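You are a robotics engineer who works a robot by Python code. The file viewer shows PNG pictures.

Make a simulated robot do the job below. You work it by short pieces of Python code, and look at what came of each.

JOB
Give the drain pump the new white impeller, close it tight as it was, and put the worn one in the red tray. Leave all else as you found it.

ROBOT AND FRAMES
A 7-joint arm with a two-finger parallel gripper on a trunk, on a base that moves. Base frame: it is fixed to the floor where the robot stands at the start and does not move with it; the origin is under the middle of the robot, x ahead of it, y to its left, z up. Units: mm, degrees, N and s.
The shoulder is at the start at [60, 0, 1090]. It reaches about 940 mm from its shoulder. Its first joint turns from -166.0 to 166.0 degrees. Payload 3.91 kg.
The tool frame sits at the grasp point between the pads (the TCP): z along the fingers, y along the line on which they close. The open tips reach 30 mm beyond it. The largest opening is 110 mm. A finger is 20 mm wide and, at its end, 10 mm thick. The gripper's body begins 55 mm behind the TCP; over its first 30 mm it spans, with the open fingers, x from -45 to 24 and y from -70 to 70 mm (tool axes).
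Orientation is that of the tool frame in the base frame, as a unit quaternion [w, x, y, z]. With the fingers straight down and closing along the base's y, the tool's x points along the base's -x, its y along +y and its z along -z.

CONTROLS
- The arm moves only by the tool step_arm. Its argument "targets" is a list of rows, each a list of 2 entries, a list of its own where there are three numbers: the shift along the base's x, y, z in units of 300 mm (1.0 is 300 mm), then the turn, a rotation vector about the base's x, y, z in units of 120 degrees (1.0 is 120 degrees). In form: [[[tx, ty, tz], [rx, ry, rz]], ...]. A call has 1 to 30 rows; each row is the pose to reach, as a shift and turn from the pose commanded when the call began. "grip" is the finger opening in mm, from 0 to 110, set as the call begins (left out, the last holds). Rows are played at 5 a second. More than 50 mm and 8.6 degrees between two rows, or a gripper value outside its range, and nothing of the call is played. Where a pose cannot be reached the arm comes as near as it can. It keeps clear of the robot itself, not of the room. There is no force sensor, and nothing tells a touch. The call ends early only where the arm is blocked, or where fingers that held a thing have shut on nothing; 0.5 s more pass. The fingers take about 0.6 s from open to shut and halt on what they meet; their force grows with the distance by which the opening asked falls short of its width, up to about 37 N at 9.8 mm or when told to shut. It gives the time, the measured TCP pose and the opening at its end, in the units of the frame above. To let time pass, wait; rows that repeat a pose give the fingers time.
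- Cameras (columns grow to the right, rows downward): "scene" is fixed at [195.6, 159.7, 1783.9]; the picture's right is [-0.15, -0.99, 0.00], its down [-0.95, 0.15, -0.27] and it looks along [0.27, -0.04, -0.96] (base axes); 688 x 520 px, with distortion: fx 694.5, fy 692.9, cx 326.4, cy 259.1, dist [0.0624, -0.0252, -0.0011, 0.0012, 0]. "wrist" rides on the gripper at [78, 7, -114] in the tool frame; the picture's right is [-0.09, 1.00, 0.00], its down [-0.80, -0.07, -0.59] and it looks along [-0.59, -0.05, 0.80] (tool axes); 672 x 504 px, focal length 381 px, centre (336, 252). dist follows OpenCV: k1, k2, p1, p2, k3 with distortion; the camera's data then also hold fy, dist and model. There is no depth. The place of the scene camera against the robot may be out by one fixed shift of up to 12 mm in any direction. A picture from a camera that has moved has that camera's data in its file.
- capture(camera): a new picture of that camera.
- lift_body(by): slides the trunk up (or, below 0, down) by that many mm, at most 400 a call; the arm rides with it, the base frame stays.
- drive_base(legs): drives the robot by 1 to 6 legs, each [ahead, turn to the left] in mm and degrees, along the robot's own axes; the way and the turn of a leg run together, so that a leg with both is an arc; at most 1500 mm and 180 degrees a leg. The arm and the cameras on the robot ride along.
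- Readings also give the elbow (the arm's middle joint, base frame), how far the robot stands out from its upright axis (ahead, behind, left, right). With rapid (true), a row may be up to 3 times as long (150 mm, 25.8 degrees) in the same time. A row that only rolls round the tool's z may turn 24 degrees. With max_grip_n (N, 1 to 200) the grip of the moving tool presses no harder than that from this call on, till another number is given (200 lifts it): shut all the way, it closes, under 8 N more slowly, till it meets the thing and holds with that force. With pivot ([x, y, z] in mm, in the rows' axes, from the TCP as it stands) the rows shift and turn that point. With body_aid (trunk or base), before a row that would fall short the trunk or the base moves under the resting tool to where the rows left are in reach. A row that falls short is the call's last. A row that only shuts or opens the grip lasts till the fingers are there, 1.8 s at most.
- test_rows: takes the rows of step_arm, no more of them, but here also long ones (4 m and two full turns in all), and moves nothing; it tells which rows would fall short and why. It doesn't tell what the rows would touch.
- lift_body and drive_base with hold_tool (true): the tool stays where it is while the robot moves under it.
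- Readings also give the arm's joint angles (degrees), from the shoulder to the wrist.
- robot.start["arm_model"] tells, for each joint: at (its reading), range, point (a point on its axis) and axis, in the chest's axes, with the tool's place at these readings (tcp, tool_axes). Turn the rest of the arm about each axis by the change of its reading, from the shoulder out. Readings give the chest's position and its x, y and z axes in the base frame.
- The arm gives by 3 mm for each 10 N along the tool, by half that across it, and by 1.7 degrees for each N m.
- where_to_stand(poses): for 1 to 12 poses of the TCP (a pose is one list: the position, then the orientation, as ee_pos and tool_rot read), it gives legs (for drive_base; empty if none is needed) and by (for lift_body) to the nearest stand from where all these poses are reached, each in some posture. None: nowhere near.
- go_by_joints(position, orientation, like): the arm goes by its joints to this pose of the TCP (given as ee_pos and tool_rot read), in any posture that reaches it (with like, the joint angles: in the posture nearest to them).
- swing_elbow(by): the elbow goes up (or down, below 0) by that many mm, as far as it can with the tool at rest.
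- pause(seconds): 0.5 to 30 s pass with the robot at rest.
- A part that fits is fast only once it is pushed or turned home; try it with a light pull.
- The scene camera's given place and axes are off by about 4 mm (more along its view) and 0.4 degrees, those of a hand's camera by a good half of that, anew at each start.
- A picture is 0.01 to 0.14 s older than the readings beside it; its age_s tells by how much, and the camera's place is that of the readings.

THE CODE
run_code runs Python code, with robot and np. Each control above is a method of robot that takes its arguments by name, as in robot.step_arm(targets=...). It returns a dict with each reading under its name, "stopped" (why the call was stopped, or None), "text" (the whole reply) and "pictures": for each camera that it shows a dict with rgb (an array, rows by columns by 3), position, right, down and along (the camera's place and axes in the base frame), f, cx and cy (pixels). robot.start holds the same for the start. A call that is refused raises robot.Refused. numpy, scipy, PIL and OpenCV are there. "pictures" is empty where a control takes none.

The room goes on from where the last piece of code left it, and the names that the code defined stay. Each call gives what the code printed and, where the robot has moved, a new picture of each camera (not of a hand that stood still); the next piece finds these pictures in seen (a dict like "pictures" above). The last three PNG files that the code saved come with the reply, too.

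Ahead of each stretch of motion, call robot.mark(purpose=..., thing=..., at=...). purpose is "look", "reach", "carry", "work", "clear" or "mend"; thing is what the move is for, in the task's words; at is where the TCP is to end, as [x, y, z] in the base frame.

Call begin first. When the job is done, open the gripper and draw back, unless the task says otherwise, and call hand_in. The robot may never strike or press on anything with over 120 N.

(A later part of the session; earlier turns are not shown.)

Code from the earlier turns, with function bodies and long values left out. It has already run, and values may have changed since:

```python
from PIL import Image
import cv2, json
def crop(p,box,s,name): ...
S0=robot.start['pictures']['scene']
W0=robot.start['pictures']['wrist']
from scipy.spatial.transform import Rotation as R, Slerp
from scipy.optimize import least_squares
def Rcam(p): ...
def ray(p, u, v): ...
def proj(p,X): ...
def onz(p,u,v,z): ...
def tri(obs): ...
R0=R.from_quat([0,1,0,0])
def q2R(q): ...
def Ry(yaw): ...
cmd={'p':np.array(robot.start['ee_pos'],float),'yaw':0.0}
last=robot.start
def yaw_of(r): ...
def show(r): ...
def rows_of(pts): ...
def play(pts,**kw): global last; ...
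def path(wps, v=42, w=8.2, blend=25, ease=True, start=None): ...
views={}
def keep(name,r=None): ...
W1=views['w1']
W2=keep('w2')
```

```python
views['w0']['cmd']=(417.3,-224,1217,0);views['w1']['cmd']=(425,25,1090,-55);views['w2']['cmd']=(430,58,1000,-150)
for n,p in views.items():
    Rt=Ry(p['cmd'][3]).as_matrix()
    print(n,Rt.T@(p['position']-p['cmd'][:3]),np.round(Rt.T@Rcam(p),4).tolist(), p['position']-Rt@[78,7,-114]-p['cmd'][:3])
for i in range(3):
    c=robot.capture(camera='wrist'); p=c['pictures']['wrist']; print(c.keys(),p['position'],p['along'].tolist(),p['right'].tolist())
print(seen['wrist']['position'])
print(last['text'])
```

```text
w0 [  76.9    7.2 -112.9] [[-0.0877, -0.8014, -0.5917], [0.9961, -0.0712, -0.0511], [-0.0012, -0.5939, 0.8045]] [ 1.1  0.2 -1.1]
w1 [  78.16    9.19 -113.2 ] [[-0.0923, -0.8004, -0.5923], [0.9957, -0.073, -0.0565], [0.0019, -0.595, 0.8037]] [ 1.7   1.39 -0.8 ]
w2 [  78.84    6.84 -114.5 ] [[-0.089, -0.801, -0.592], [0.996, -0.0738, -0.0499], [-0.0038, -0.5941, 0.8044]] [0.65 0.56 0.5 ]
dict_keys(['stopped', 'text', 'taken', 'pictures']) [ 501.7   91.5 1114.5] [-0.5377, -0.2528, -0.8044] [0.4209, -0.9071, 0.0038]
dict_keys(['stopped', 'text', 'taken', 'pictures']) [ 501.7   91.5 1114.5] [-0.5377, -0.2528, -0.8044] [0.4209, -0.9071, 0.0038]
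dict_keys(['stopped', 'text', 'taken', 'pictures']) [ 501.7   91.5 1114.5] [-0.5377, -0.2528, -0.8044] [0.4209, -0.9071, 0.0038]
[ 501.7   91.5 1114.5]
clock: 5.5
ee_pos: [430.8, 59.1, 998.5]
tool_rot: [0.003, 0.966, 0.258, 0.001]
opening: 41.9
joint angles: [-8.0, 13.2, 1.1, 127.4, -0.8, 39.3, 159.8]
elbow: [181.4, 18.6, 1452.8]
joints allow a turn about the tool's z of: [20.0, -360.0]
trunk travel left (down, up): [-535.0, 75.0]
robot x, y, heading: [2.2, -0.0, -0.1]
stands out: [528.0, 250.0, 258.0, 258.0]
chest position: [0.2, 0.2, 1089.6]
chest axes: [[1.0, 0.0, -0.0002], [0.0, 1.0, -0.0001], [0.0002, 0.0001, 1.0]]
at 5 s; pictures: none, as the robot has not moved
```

```python
OBS={
'nutR':{'S':(385.4,240.1),'w0':(637.7,57.4),'w1':(370.2,74.2),'w2':(347.0,166.4)},
'nutL':{'S':(309.7,262.0),'w2':(134.2,107.2)},
'p1':{'S':(391.4,219.7),'w0':(535.3,97.3),'w1':(400.8,110.8),'w2':(423,30)},
'p4':{'S':(417.9,295.1),'w1':(286,62)},
'inlet':{'S':(348,249.6),'w2':(153.2,142.4)},
'sheet':{'S':(457,106.2),'w0':(425,215.3)},
'tc':{'S':(625.5,276),'w0':(272.6,2.4)},
'fl':{'w2':(309.7,56.7),'w1':(425.2,34.4),'w0':(630.7,74)},
'yc':{'w2':(343,26.3),'w1':(427.1,57.2)},
}
TIPS=[(110,1,-1,204,189.5),(110,-1,-1,217,229),(110,1,1,482.8,165.8),(110,-1,1,476.8,208),
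(70,1,-1,252.4,185.2),(70,-1,-1,262.2,225),(70,1,1,431.4,170.2),(70,-1,1,428.4,213),
(42,1,-1,286.8,182.8),(42,-1,-1,294.3,222.5),(42,1,1,395.3,173.8),(42,-1,1,394.8,215)]
Mn=np.mean([q2R(p['q']).as_matrix().T@Rcam(p) for p in views.values()],0);u_,_,v_=np.linalg.svd(Mn);Mn=u_@v_
Cn=np.array([78,7.2,-114.])
def mk(p,pos,M):
    q=dict(p);q['position']=pos;q['right'],q['down'],q['along']=M[:,0],M[:,1],M[:,2];return q
def rv(x): return R.from_rotvec(np.radians(x)).as_matrix()
def toolprior(p):
    Rc=R.from_matrix(Rcam(p)@Mn.T); Re=q2R(p['q'])
    Rs=[Rc,Re]; 
    if 'cmd' in p: Rs+= [Ry(p['cmd'][3])]*2
    Rm=R.concatenate(Rs).mean()
    Ps=[p['position']-Rm.apply(Cn),p['ee']]
    return np.mean(Ps,0),Rm.as_matrix()
EXTRA=lambda P:[(P['nutR'][2]-P['nutL'][2])/.2]
def bundle(verbose=True):
    global CAM,PT,MOUNT,TOOL
    vn=sorted({k for o in OBS.values() for k in o if k!='S'}); pn=list(OBS)
    pri={n:toolprior(views[n]) for n in vn}
    X0=[tri([((S0 if k=='S' else views[k]),*uv) for k,uv in OBS[n].items()])[0] for n in pn]
    def unpack(x):
        C=Cn+x[:3];M=rv(x[3:6])@Mn;cams={'S':mk(S0,S0['position']+x[6:9],rv(x[9:12])@Rcam(S0))};tl={}
        for i,n in enumerate(vn):
            d=x[15+6*i:21+6*i];Rt=rv(d[3:])@pri[n][1];t=pri[n][0]+d[:3];cams[n]=mk(views[n],t+Rt@C,Rt@M);cams[n]['f']=381.1+x[14];tl[n]=(t,Rt)
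        return C,M,cams,dict(zip(pn,x[15+6*len(vn):].reshape(-1,3))),tl
    def res(x):
        C,M,cams,P,_=unpack(x)
        r=[x[:3]/2.2,x[3:6]/.25,x[6:9]/8,x[9:12]/.4,[x[12]/.7,x[13]/.5,x[14]/1.]]
        for i in range(len(vn)): r+=[x[15+6*i:18+6*i]/.45,x[18+6*i:21+6*i]/.08]
        for n in pn:
            for k,uv in OBS[n].items(): r.append((proj(cams[k],P[n])[0]-uv)/.5)
        tc=mk(W0,C,M);tc['f']=381.1+x[14]
        for o,sx,sy,u,v in TIPS: r.append((proj(tc,[sx*(10+x[12]),sy*o/2,30+x[13]])[0]-(u,v))/np.array([.8,1. if sx>0 else 3]))
        r.append(EXTRA(P))
        return np.concatenate(r)
    x0=np.r_[np.zeros(15+6*len(vn)),np.ravel(X0)]
    s=least_squares(res,x0,loss='soft_l1',f_scale=2);C,M,CAM,PT,TOOL=unpack(s.x);MOUNT=(C,M,381.1+s.x[14])
    sd=np.sqrt(np.diag(np.linalg.inv(s.jac.T@s.jac)))
    if verbose:
        print('cost',s.cost,'mount',s.x[:6],'+-',sd[:6],'scene',s.x[6:12],'tips,f',s.x[12:15])
        for i,n in enumerate(vn): print(n,s.x[15+6*i:21+6*i],TOOL[n][0],views[n].get('cmd'))
        for i,n in enumerate(pn): print(n,PT[n],'+-',sd[15+6*len(vn)+3*i:][:3],{k:np.round(proj(CAM[k],PT[n])[0]-uv,1).tolist() for k,uv in OBS[n].items()})
        tc=mk(W0,C,M);tc['f']=MOUNT[2]
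        print([np.round(proj(tc,[sx*(10+s.x[12]),sy*o/2,30+s.x[13]])[0]-(u,v),1).tolist() for o,sx,sy,u,v in TIPS])
bundle()
```

```text
cost 107.40419398919312 mount [-3.66 -3.19  5.93 -0.01  0.31  0.1 ] +- [0.5  0.43 0.74 0.14 0.15 0.14] scene [-6.95  6.72 -2.64  0.18  0.39  0.08] tips,f [-0.35 -0.19 -0.2 ]
w0 [ 0.03  0.31  0.23  0.11 -0.03 -0.01] [ 417.88 -223.7  1216.68] (417.3, -224, 1217, 0)
w1 [-0.78  0.07 -0.22 -0.03  0.1   0.01] [ 425.78   25.76 1088.8 ] (425, 25, 1090, -55)
w2 [ 0.75 -0.42 -0.    0.01 -0.04  0.01] [431.48  58.4  999.49] (430, 58, 1000, -150)
nutR [431.13  54.8  932.  ] +- [0.56 0.47 1.48] {'S': [0.5, -0.1], 'w0': [0.2, -0.4], 'w1': [0.4, -0.5], 'w2': [0.5, 0.0]}
nutL [416.57 153.55 932.  ] +- [0.8  0.77 1.49] {'S': [1.3, 0.3], 'w2': [-0.2, -0.2]}
p1 [495.12  25.44 811.16] +- [0.59 0.57 2.66] {'S': [0.1, 0.0], 'w0': [0.1, 0.3], 'w1': [-0.4, -0.1], 'w2': [0.0, -0.1]}
p4 [378.4    7.95 807.4 ] +- [0.99 1.18 5.05] {'S': [-0.3, 0.1], 'w1': [-0.1, 0.2]}
inlet [421.19 133.52 964.91] +- [0.88 0.67 1.63] {'S': [-22.0, -0.3], 'w2': [0.2, 0.2]}
sheet [ 662.74 -106.8   805.61] +- [1.96 1.07 3.68] {'S': [0.0, -0.0], 'w0': [0.0, -0.0]}
tc [ 364.  -295.3  793.4] +- [1.18 1.77 5.98] {'S': [-0.0, -0.0], 'w0': [-0.0, -0.0]}
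fl [459.52  89.69 880.41] +- [0.59 0.5  2.17] {'w2': [-0.2, -0.2], 'w1': [-0.6, 0.1], 'w0': [0.1, 0.4]}
yc [477.57  77.82 852.77] +- [0.59 0.52 2.94] {'w2': [0.0, 0.0], 'w1': [0.0, -0.0]}
[[-0.3, -0.1], [-0.2, 0.8], [0.2, 0.5], [-0.2, 1.9], [0.5, 0.1], [0.5, 1.3], [-0.8, 0.4], [-0.4, 0.6], [0.9, -0.4], [0.8, 1.3], [-1.0, -0.2], [-0.5, 1.2]]
at 5 s; pictures: none, as the robot has not moved
```

```python
OBS['inlet']['w2']=(243.2,142.4)
EXTRA=lambda P:[(P['nutR'][2]-P['nutL'][2])/.2,(P['p1'][2]-P['p4'][2])/.3,*(((P['nutR']+P['nutL'])/2-P['inlet'])[:2]/.4)]
def bundle(verbose=True):
    global CAM,PT,MOUNT,TOOL
    vn=sorted({k for o in OBS.values() for k in o if k!='S'}); pn=list(OBS); B=16
    pri={n:toolprior(views[n]) for n in vn}
    X0=[tri([((S0 if k=='S' else views[k]),*uv) for k,uv in OBS[n].items()])[0] for n in pn]
    def unpack(x):
        C=Cn+Mn@x[:3];M=rv(x[3:6])@Mn;cams={'S':mk(S0,S0['position']+x[6:9],rv(x[9:12])@Rcam(S0))};tl={}
        for i,n in enumerate(vn):
            d=x[B+6*i:B+6+6*i];Rt=rv(d[3:])@pri[n][1];t=pri[n][0]+d[:3];cams[n]=mk(views[n],t+Rt@C,Rt@M);cams[n]['f']=381.1+x[14];tl[n]=(t,Rt)
        return C,M,cams,dict(zip(pn,x[B+6*len(vn):].reshape(-1,3))),tl
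    def tipres(x,C,M):
        tc=mk(W0,C,M);tc['f']=381.1+x[14]
        return [proj(tc,[sx*(10+x[12]),sy*(o+x[15])/2,30+x[13]])[0]-(u,v) for o,sx,sy,u,v in TIPS]
    def res(x):
        C,M,cams,P,_=unpack(x)
        r=[x[:3]/[2.2,2.2,4.5],x[3:6]/.25,x[6:9]/8,x[9:12]/.4,[x[12]/.7,x[13]/.7,x[14]/2.,x[15]/1.]]
        for i in range(len(vn)): r+=[x[B+6*i:B+3+6*i]/.45,x[B+3+6*i:B+6+6*i]/.08]
        for n in pn:
            for k,uv in OBS[n].items(): r.append((proj(cams[k],P[n])[0]-uv)/.5)
        for t,e in zip(TIPS,tipres(x,C,M)): r.append(e/np.array([.5,.6 if t[1]>0 else 2]))
        r.append(EXTRA(P))
        return np.concatenate(r)
    x0=np.r_[np.zeros(B+6*len(vn)),np.ravel(X0)]
    s=least_squares(res,x0,loss='soft_l1',f_scale=2);C,M,CAM,PT,TOOL=unpack(s.x);MOUNT=(C,M,381.1+s.x[14])
    sd=np.sqrt(np.diag(np.linalg.inv(s.jac.T@s.jac)))
    if verbose:
        print('cost',s.cost,'C',C,'mount',s.x[:6],'+-',sd[:6],'scene',s.x[6:12],'tips,f,gap',s.x[12:B])
        for i,n in enumerate(vn): print(n,s.x[B+6*i:B+6+6*i],TOOL[n][0],views[n].get('cmd'))
        for i,n in enumerate(pn): print(n,PT[n],'+-',sd[B+6*len(vn)+3*i:][:3],{k:np.round(proj(CAM[k],PT[n])[0]-uv,1).tolist() for k,uv in OBS[n].items()})
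        print(np.round(tipres(s.x,C,M),1).tolist())
bundle()
def circ(c,r,z=None,n=90):
    t=np.linspace(0,2*np.pi,n); return np.stack([c[0]+r*np.cos(t),c[1]+r*np.sin(t),np.full(n,c[2] if z is None else z)],1)
def overlay(p,curves,box,s,name):
    im=Image.fromarray(p['rgb']).crop(box); im=np.array(im.resize((int(im.width*s),int(im.height*s)),Image.LANCZOS))
    cols=[(255,0,0),(0,200,0),(0,80,255),(255,0,255),(255,140,0),(0,220,220)]
    for i,c in enumerate(curves):
        uv=(proj(p,c)-box[:2])*s
        for a in uv: cv2.circle(im,(int(a[0]),int(a[1])),1,cols[i%6],-1)
    Image.fromarray(im).save(name)
def fitcirc(p,uvs,c=None,z=None,r=None):
    # horizontal circle through picture points; give any of centre xy, z, r
    def un(x): return (x[:2] if c is None else np.array(c[:2])),(x[2] if z is None else z),(x[3] if r is None else r)
    z0=z or 900; P=np.array([onz(p,u,v,z0) for u,v in uvs])
    def f(x):
        cc,zz,rr=un(x); return [np.linalg.norm(onz(p,u,v,zz)[:2]-cc)-rr for u,v in uvs]
    s=least_squares(f,[*P.mean(0)[:2],z0,r or 10]); return (*un(s.x),np.std(s.fun))
A=lambda L,o=(90,0),s=5:[(o[0]+u/s,o[1]+v/s) for u,v in L]
cen=(PT['nutR']+PT['nutL'])/2
c2=CAM['w2']
print('cover top',fitcirc(c2,A([(520,570),(600,378),(760,316),(950,372),(1070,530),(1096,640),(1000,845),(850,890),(570,755)]),c=cen))
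print('inlet top',fitcirc(c2,A([(606,700),(650,595),(760,553),(870,605),(920,720),(880,825),(780,864),(660,815)]),c=cen))
print('nutL',fitcirc(c2,A([(60,490),(85,412),(205,378),(320,440),(375,560),(335,662),(265,688),(165,657),(85,575)]),z=cen[2]))
print('nutR',fitcirc(c2,A([(297,985),(340,885),(450,840),(560,868),(630,975),(590,1095),(498,1142),(365,1110)],(270,0),6),z=cen[2]))
```

```text
cost 12.832615009315093 C [  75.49    4.3  -109.86] mount [-2.67 -0.24  4.96  0.05  0.2   0.18] +- [0.4  0.59 1.1  0.12 0.15 0.11] scene [-10.85   4.9   -1.55   0.31   0.17   0.02] tips,f,gap [-0.35 -0.1  -0.54  1.44]
w0 [ 0.04  0.23  0.11  0.07 -0.02  0.  ] [ 417.89 -223.79 1216.56] (417.3, -224, 1217, 0)
w1 [-0.65  0.03 -0.16 -0.02  0.1   0.01] [ 425.9    25.72 1088.86] (425, 25, 1090, -55)
w2 [ 0.62 -0.28  0.05 -0.01 -0.03 -0.01] [431.36  58.55 999.54] (430, 58, 1000, -150)
nutR [431.11  55.06 932.48] +- [0.51 0.44 1.41] {'S': [0.0, -0.2], 'w0': [0.1, -0.4], 'w1': [0.3, -0.3], 'w2': [0.4, 0.1]}
nutL [416.64 154.67 932.49] +- [0.71 0.72 1.42] {'S': [0.3, 0.2], 'w2': [-0.1, -0.1]}
p1 [495.46  25.42 811.19] +- [0.55 0.54 2.4 ] {'S': [-0.0, 0.1], 'w0': [0.1, 0.2], 'w1': [-0.3, -0.2], 'w2': [0.1, -0.1]}
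p4 [377.94   8.66 811.18] +- [0.86 0.73 2.41] {'S': [-0.3, -0.1], 'w1': [-0.2, 0.1]}
inlet [423.95 104.93 938.39] +- [0.66 0.5  1.63] {'S': [-0.1, 0.1], 'w2': [0.1, 0.1]}
sheet [ 663.36 -107.36  806.22] +- [1.95 1.   3.65] {'S': [0.0, -0.1], 'w0': [0.0, -0.1]}
tc [ 363.81 -296.56  790.86] +- [1.13 1.66 5.69] {'S': [0.1, 0.1], 'w0': [0.0, 0.1]}
fl [459.77  90.18 880.42] +- [0.53 0.49 1.98] {'w2': [-0.2, -0.1], 'w1': [-0.5, 0.1], 'w0': [0.1, 0.4]}
yc [477.92  78.15 852.46] +- [0.54 0.51 2.68] {'w2': [0.0, 0.0], 'w1': [0.0, -0.1]}
[[0.0, -0.1], [0.1, 0.2], [-0.1, 0.4], [-0.3, 1.1], [0.0, 0.2], [0.0, 0.7], [-0.3, 0.3], [0.1, -0.2], [-0.1, -0.3], [-0.1, 0.7], [0.0, -0.3], [0.5, 0.4]]
cover top (array([423.87, 104.86]), np.float64(915.5358232589535), np.float64(29.11010635298523), np.float64(0.43295848901908857))
inlet top (array([423.87, 104.86]), np.float64(939.2693019009935), np.float64(14.42448104712677), np.float64(0.30359742221466185))
nutL (array([416.42, 154.68]), np.float64(932.4877713429053), np.float64(13.668846687354899), np.float64(0.1767195127423955))
nutR (array([431.2 ,  55.09]), np.float64(932.4877713429053), np.float64(13.578190330300593), np.float64(0.29777998558145596))
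at 5 s; pictures: none, as the robot has not moved
```

```python
print('nutR bottom',fitcirc(c2,A([(470,792),(415,800),(522,800),(362,828)],(270,0),6),c=PT['nutR'],r=13.6))
print('nutL bottom',fitcirc(c2,A([(215,346),(268,353),(353,408),(406,490)]),c=PT['nutL'],r=13.6))
print('boss L bottom',fitcirc(c2,A([(350,333),(390,322),(440,340),(480,395)]),c=PT['nutL']))
print('boss R bottom',fitcirc(c2,A([(385,740),(410,715),(450,704),(500,720),(530,760)],(270,0),6),c=PT['nutR']))
print('cover bottom',fitcirc(c2,A([(690,305),(760,268),(840,256),(950,285),(1040,360),(1100,470)]),c=cen))
overlay(c2,[circ(PT['nutR'],13.6),circ(PT['nutL'],13.6),circ(PT['nutR'],13.6,921),circ(PT['nutL'],13.6,921),circ(cen,29,916),circ(cen,14.3,939),circ(cen,14.3,916),circ(cen,29,881)],(90,30,400,230),4.5,'a.png')
overlay(CAM['w0'],[circ(PT['nutR'],13.6),circ(PT['nutL'],13.6),circ(PT['nutR'],13.6,921),circ(PT['nutR'],9,881),circ(cen,29,916),circ(cen,14.3,939),circ(cen,14.3,916),circ(cen,29,881)],(570,0,672,100),10,'b.png')
```

```text
nutR bottom (array([431.11,  55.06]), np.float64(921.8139143714257), 13.6, np.float64(0.10624787475556004))
nutL bottom (array([416.64, 154.67]), np.float64(922.3162819044752), 13.6, np.float64(0.1218926026370216))
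boss L bottom (array([416.64, 154.67]), np.float64(884.5170528540792), np.float64(8.972588664538655), np.float64(0.15133831412598156))
boss R bottom (array([431.11,  55.06]), np.float64(880.543018129667), np.float64(8.305959963042849), np.float64(0.0647312614256585))
cover bottom (array([423.87, 104.86]), np.float64(881.9665542075), np.float64(29.14472636873268), np.float64(0.14806478434742132))
at 5 s; pictures: a.png, b.png
```

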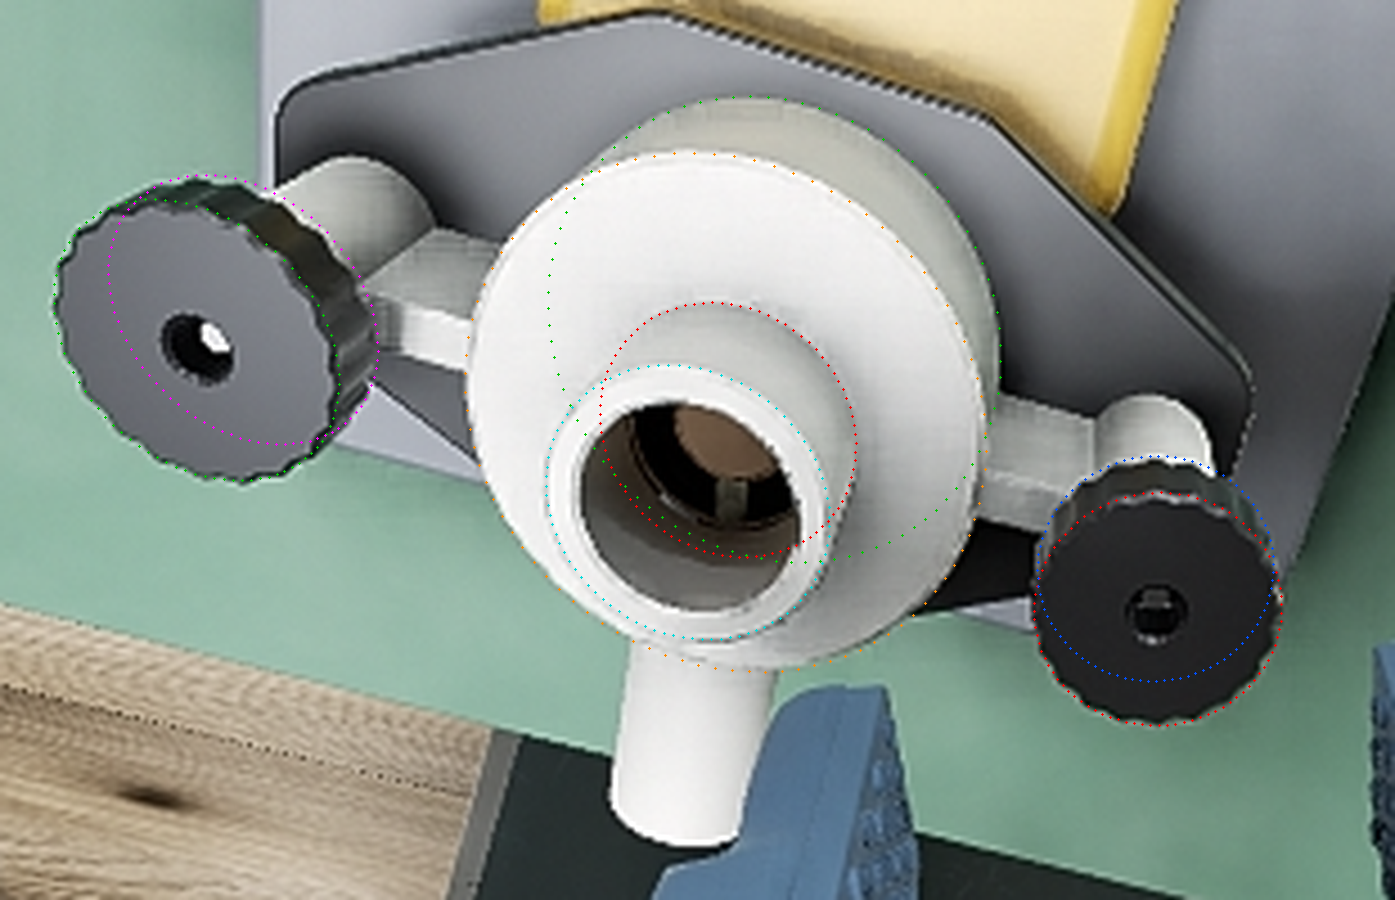

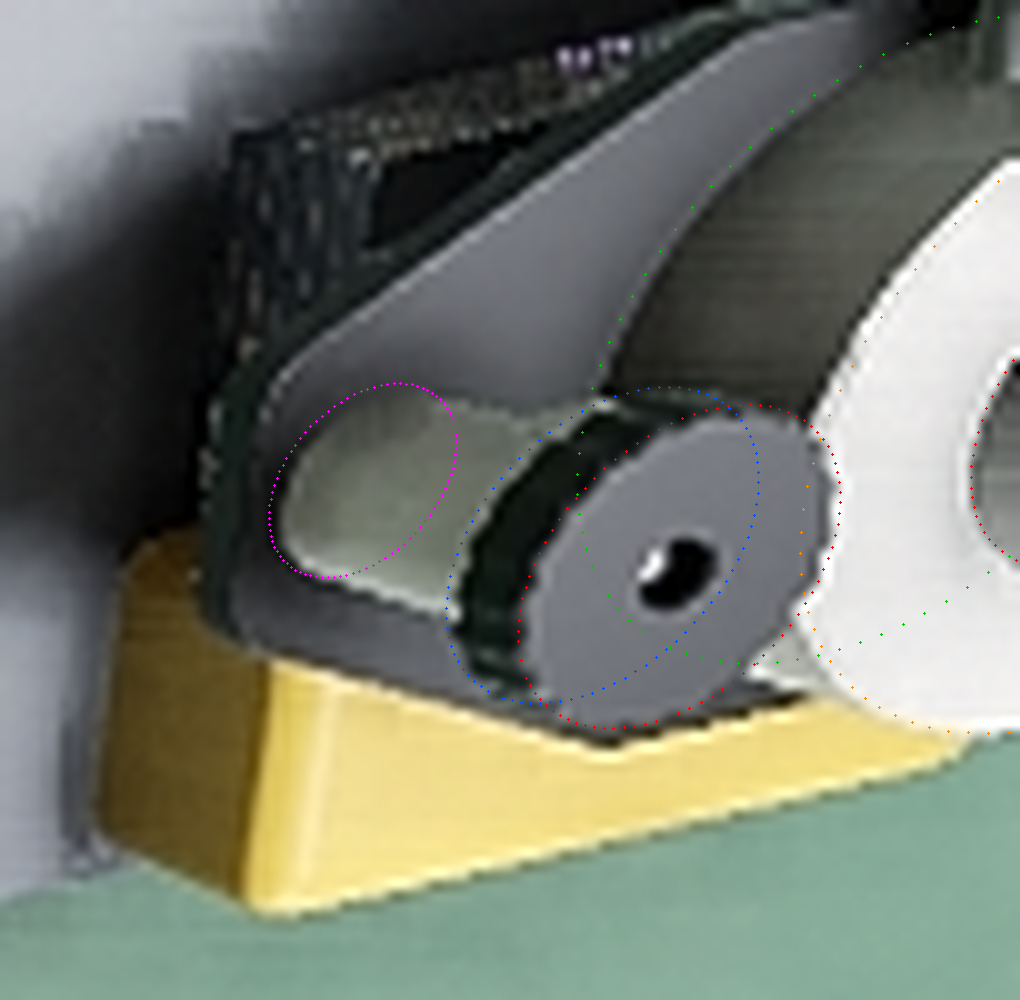

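```python
def keep(name):
    r=last
    p=dict(robot.capture(camera='wrist')['pictures']['wrist']); p['ee']=np.array(r['ee_pos']); p['q']=r['tool_rot']; p['open']=r['opening']; p['cmd']=(*cmd['p'].tolist(),cmd['yaw']); views[name]=p
    t,Rt=toolprior(p); c=mk(p,t+Rt@MOUNT[0],Rt@MOUNT[1]); c['f']=MOUNT[2]; c['t']=t; c['Rt']=Rt; return c
def toolcam(p):
    # camera in a tool-fixed frame with z up (as base axes at yaw 0), origin at the TCP
    M0=R0.as_matrix(); c=mk(p,M0@MOUNT[0],M0@MOUNT[1]); c['f']=MOUNT[2]; return c
robot.mark(purpose='reach',thing='right knurled nut of the pump cover',at=[431,55,953])
r=play(path([(430.2,54.6,978,-155),(430.2,54.6,953,-156)],v=25),grip=36)
c3=keep('w3');print(c3['t'])
overlay(c3,[circ(PT['nutR'],13.6),circ(PT['nutL'],13.6),circ(PT['nutR'],3.2),circ(PT['nutL'],3.2),circ(cen,29,916),circ(cen,14.3,939)],(30,70,450,290),3.4,'a.png')
crop(c3,(270,150,430,270),8,'b.png')
```

```text
t 6.7 pos [429.4, 56.8, 951.1] ypr [-155.99    0.      0.  ] open 36.0 j [-9.2, 19.2, -0.4, 129.7, 0.1, 31.1, 164.7] chest [0.0, 0.5, 1089.6] stop None | cmd [430.2  54.6 953. ] -156.0
[429.38  57.51 951.02]
at 7 s; pictures: scene, wrist, a.png, b.png
```

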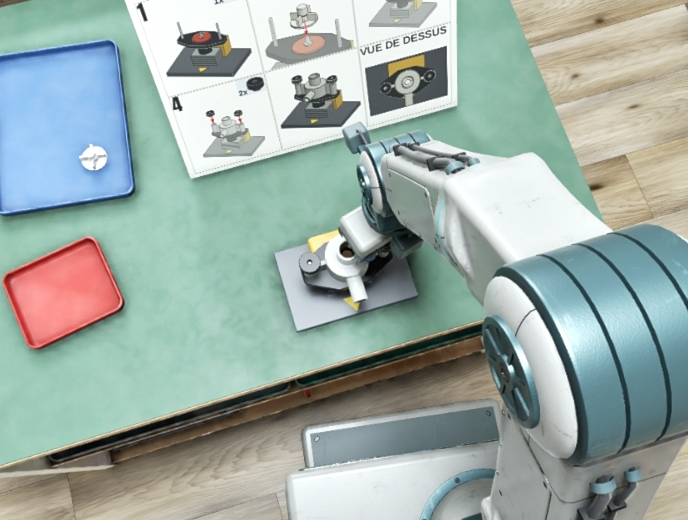

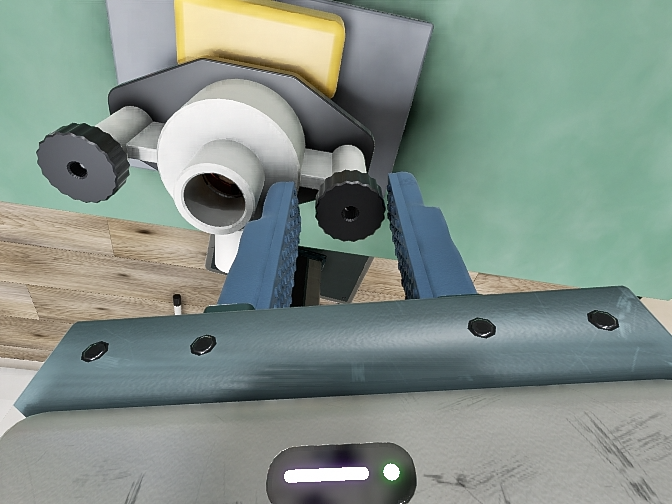

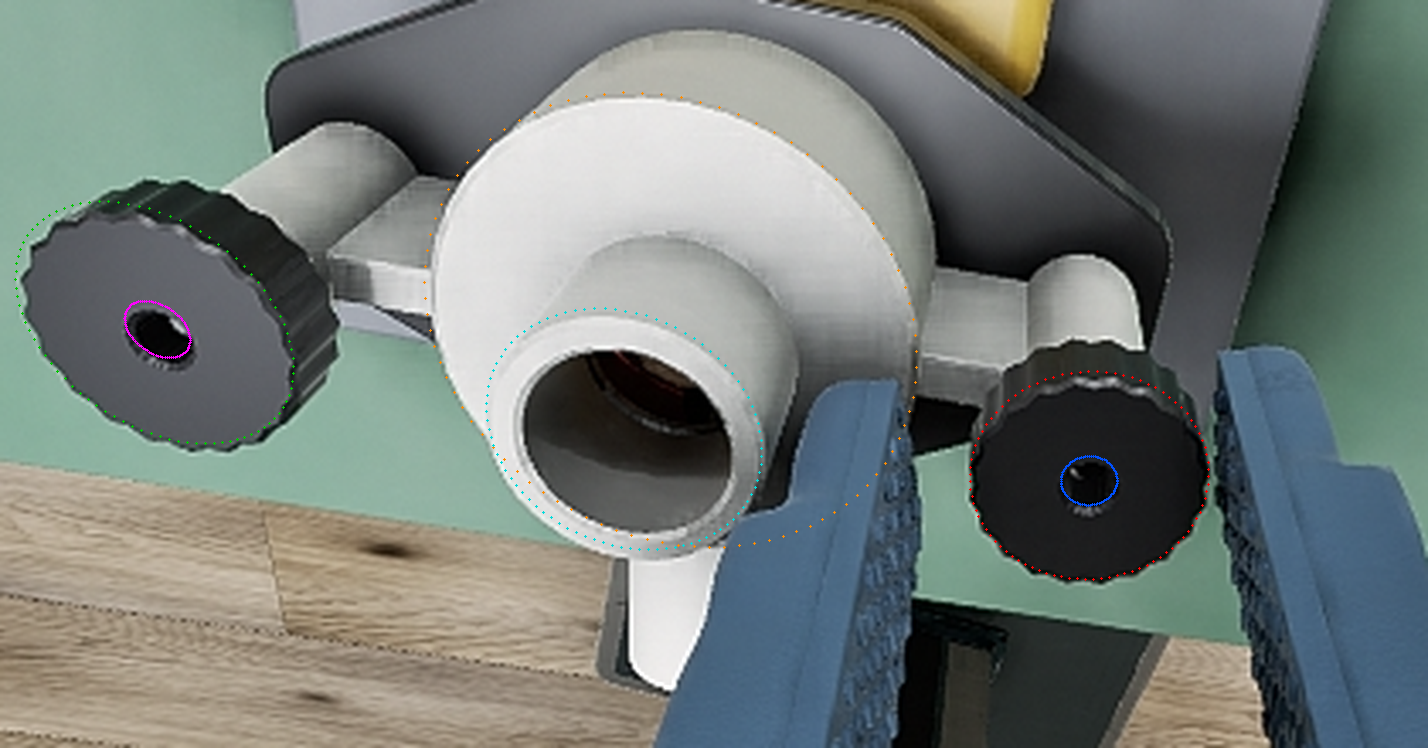

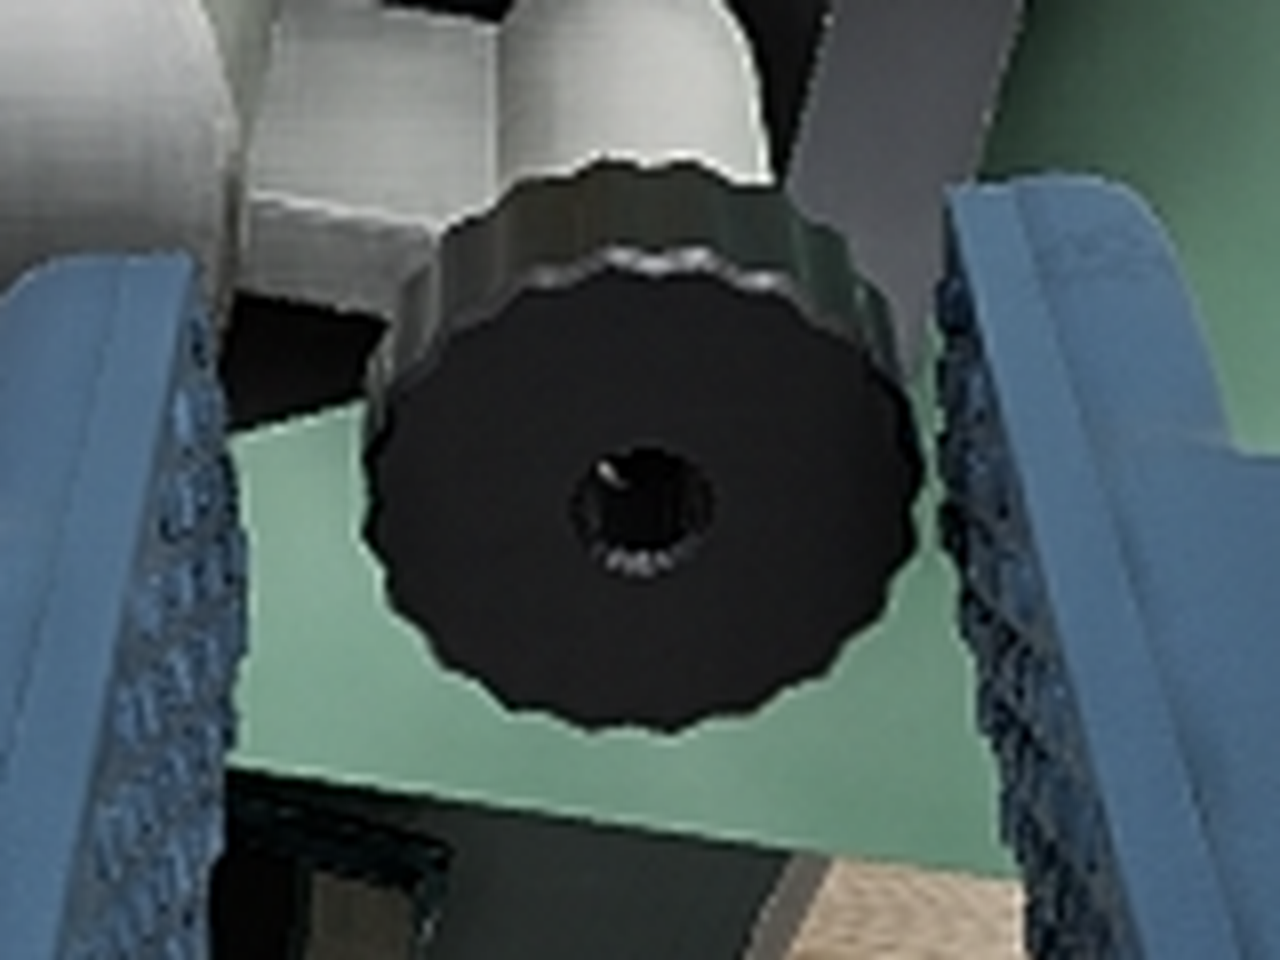

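```python
OBS['nutR']['w3']=(270+642/8,150+511/8)
OBS['nutL']['w3']=(30+161/3.4,70+337/3.4)
OBS['inlet']['w3']=(30+627/3.4,70+444/3.4)
OBS['p1']['w3']=(433.6,24.5)
OBS['fl']['w3']=(30+897/3.4,70+27/3.4)
TIPS+=[(36,1,-1,270+191/8,150+254/8),(36,1,1,270+946/8,150+188/8)]
bundle()
crop(c3,(400,0,460,50),12,'a.png')
```

```text
cost 17.00292401916767 C [  75.91    4.16 -110.01] mount [-2.84 -0.48  4.6   0.01  0.08  0.16] +- [0.37 0.56 1.05 0.12 0.13 0.11] scene [-10.99   4.99  -3.06   0.28   0.1    0.01] tips,f,gap [-0.3  -0.12 -0.64  1.63]
w0 [-0.    0.29  0.14  0.09 -0.01  0.01] [ 417.84 -223.72 1216.59] (417.3, -224, 1217, 0)
w1 [-0.66 -0.01 -0.15 -0.04  0.09  0.01] [ 425.9    25.68 1088.87] (425, 25, 1090, -55)
w2 [ 0.29 -0.44  0.15 -0.02 -0.06  0.01] [431.03  58.38 999.64] (430, 58, 1000, -150)
w3 [ 0.3   0.11 -0.13  0.03  0.03 -0.01] [429.68  57.63 950.89] (430.2, 54.6, 953.0, -156.0)
nutR [431.09  55.1  933.6 ] +- [0.42 0.36 1.15] {'S': [-0.1, -0.1], 'w0': [0.0, -0.4], 'w1': [0.4, -0.3], 'w2': [0.2, 0.1], 'w3': [0.2, -0.1]}
nutL [416.84 154.13 933.59] +- [0.6  0.59 1.16] {'S': [0.4, 0.2], 'w2': [0.2, -0.3], 'w3': [-0.2, 0.2]}
p1 [495.44  25.33 813.23] +- [0.41 0.45 2.  ] {'S': [-0.0, 0.1], 'w0': [0.0, 0.3], 'w1': [-0.3, -0.0], 'w2': [0.4, -0.4], 'w3': [-0.4, 0.3]}
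p4 [378.31   8.73 813.22] +- [0.77 0.67 2.02] {'S': [-0.4, -0.1], 'w1': [-0.2, 0.1]}
inlet [424.1  104.69 940.01] +- [0.58 0.39 1.27] {'S': [-0.1, -0.0], 'w2': [-0.0, 0.4], 'w3': [0.0, -0.2]}
sheet [ 662.79 -107.    808.66] +- [1.86 0.94 3.34] {'S': [0.0, -0.2], 'w0': [0.0, -0.2]}
tc [ 364.31 -295.93  792.23] +- [1.06 1.58 5.58] {'S': [0.1, 0.1], 'w0': [0.0, 0.1]}
fl [459.57  90.02 882.36] +- [0.42 0.38 1.62] {'w2': [-0.4, 0.1], 'w1': [-0.5, 0.0], 'w0': [0.3, 0.3], 'w3': [0.2, -0.3]}
yc [477.74  77.99 854.48] +- [0.44 0.43 2.35] {'w2': [0.0, 0.0], 'w1': [0.0, -0.0]}
[[0.1, -0.2], [0.2, 0.2], [-0.1, 0.3], [-0.4, 1.1], [-0.0, 0.1], [0.0, 0.7], [-0.2, 0.2], [0.1, -0.2], [-0.2, -0.4], [-0.2, 0.7], [0.2, -0.4], [0.6, 0.4], [0.1, 0.1], [-0.3, 0.5]]
at 7 s; pictures: a.png
```

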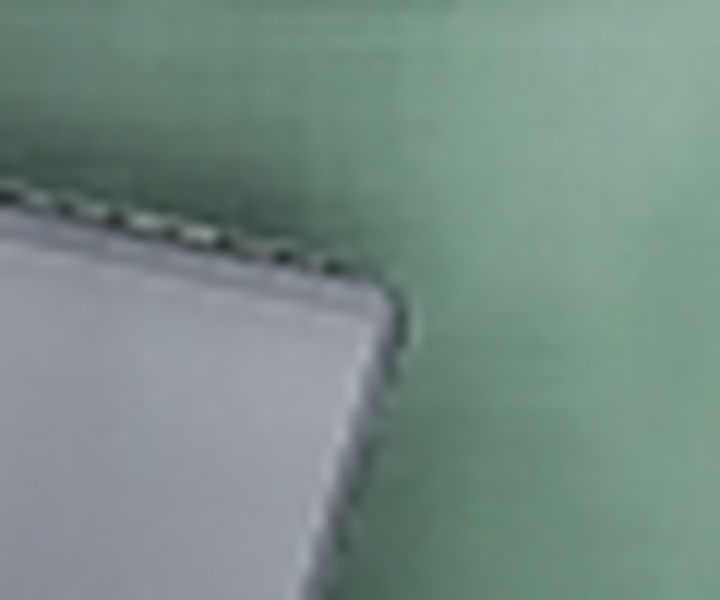

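```python
def here(): return np.r_[cmd['p'],cmd['yaw']]
def roll(dyaw,dz=0,w=23.5,dxy=(0,0)):
    return path([here()+[dxy[0],dxy[1],dz,dyaw]],w=w)
robot.mark(purpose='reach',thing='right knurled nut of the pump cover',at=[431,55,953])
r=play([here()+[1.2,-2.2,1.8,0]],grip=0)
c4=keep('w4');print(c4['t'])
crop(c4,(270,150,430,270),6,'a.png')
```

```text
t 7.2 pos [431.0, 55.0, 950.7] ypr [-155.99   -0.11   -0.02] open 25.3 j [-9.0, 19.2, -0.5, 129.5, 0.1, 31.3, 164.5] chest [0.0, 0.3, 1089.5] stop None | cmd [431.4  52.4 954.8] -156.0
[431.01  55.91 950.74]
at 7 s; pictures: scene, wrist, a.png
```

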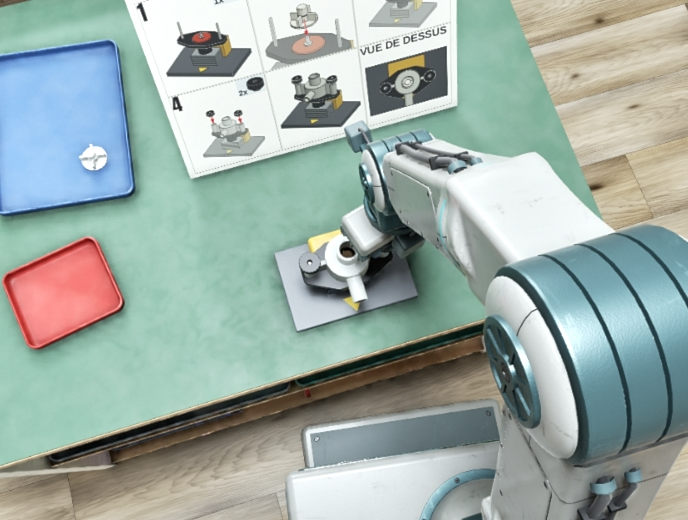

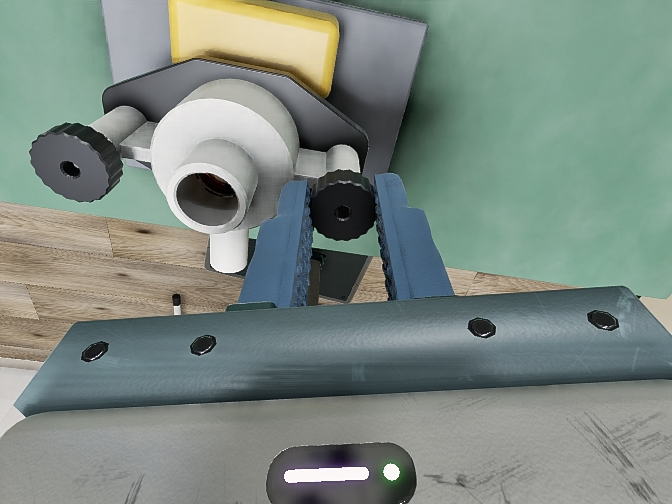

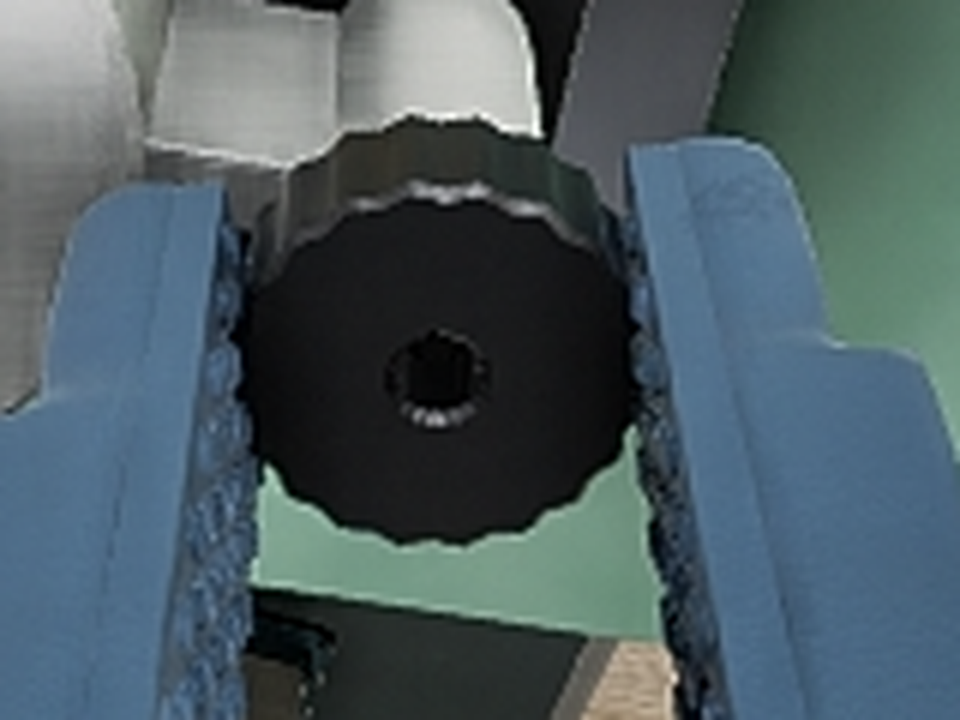

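```python
robot.mark(purpose='work',thing='right knurled nut: unscrew',at=[431,55,954])
try: r=play(roll(328,1.0))
except robot.Refused as e: print('refused',e)
c5=keep('w5');print(c5['t'])
cen=(PT['nutR']+PT['nutL'])/2
overlay(c5,[circ(PT['nutR'],13.5),circ(PT['nutL'],13.5),circ(PT['nutR'],3.2),circ(PT['nutL'],3.2),circ(cen,29,917),circ(cen,14.2,940.5)],(0,70,450,300),3.2,'a.png')
crop(c5,(270,150,430,270),6,'b.png')
```

```text
t 10.8 pos [430.2, 54.5, 952.8] ypr [172.32  -0.23   0.02] open 25.3 j [49.7, 43.9, 73.2, 129.4, -56.9, 52.4, -111.5] chest [0.2, 0.6, 1089.1] stop None | cmd [431.4  52.4 955.8] 172.0
[430.44  55.57 952.68]
at 11 s; pictures: scene, wrist, a.png, b.png
```

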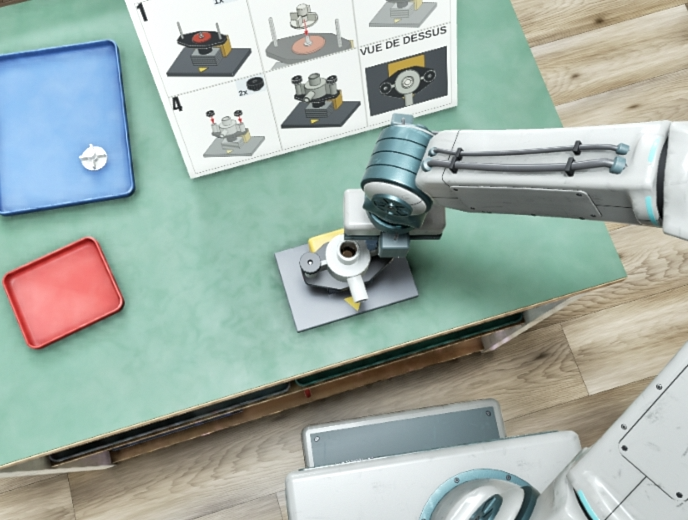

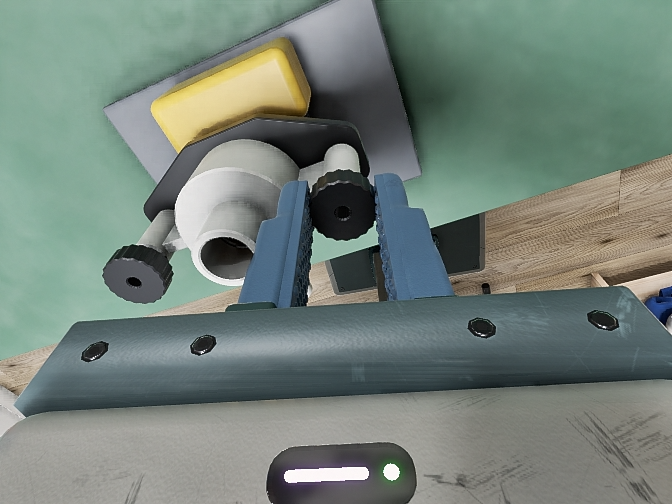

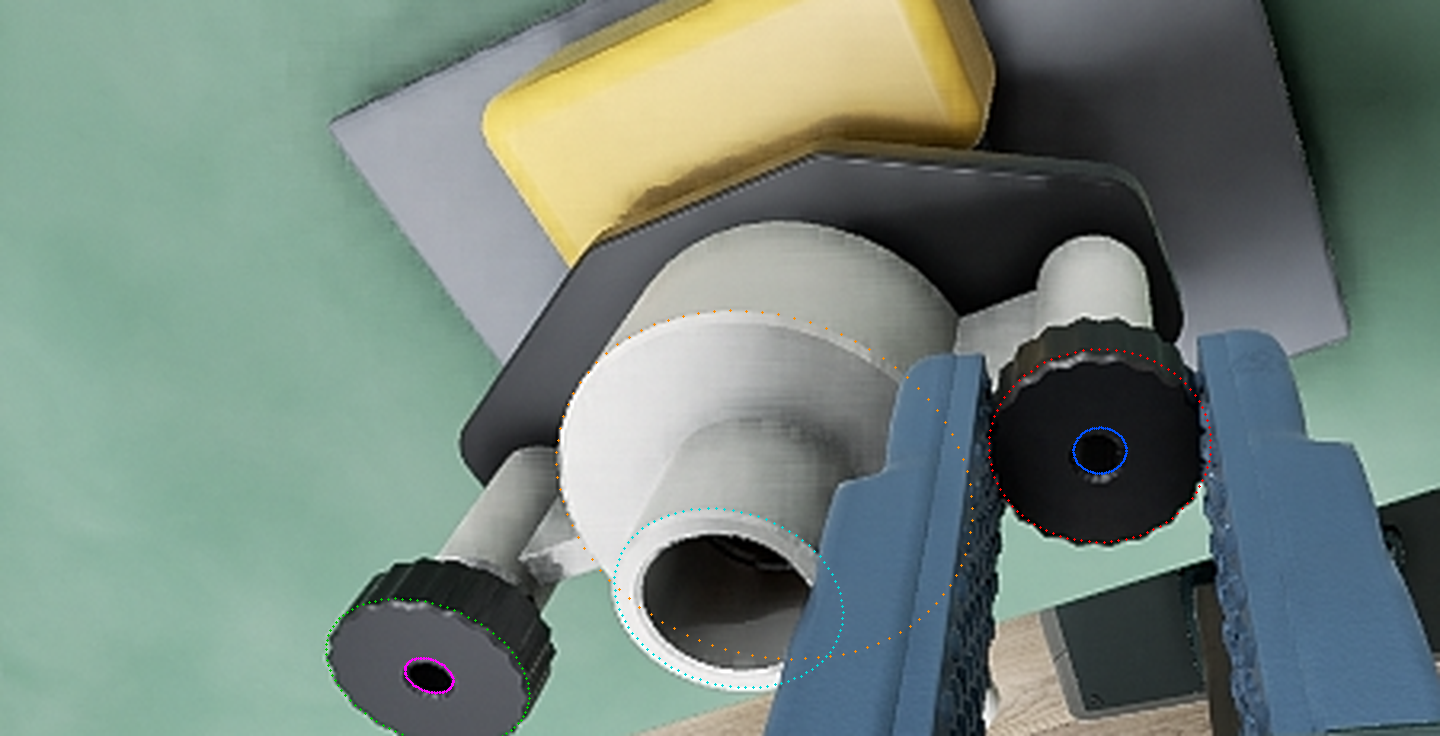

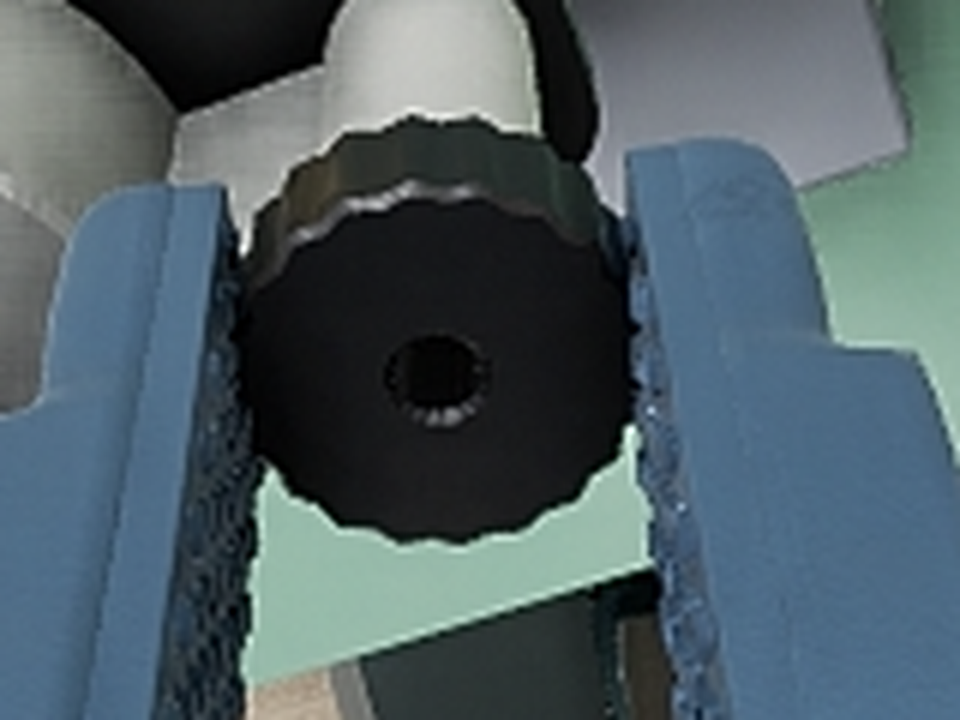

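```python
print(last['elbow'],last['stands out'],last['text'])
crop(c5,(90,200,290,320),7,'a.png')
crop(c4,(20,110,270,250),5.6,'b.png')
crop(c5,(90,80,440,200),4,'c.png')
```

```text
[261.5, -184.1, 1354.2] [534.0, 250.0, 259.0, 264.0] clock: 10.8
ee_pos: [430.2, 54.5, 952.8]
tool_rot: [0.0, 0.998, -0.067, -0.002]
opening: 25.3
joint angles: [49.7, 43.9, 73.2, 129.4, -56.9, 52.4, -111.5]
elbow: [261.5, -184.1, 1354.2]
joints allow a turn about the tool's z of: [360.0, -70.0]
trunk travel left (down, up): [-535.0, 75.0]
robot x, y, heading: [2.2, -0.0, -0.1]
stands out: [534.0, 250.0, 259.0, 264.0]
chest position: [0.2, 0.6, 1089.1]
chest axes: [[1.0, 0.0, -0.0002], [0.0, 1.0, -0.0005], [0.0002, 0.0005, 1.0]]
at 11 s; pictures: a.png, b.png, c.png
```

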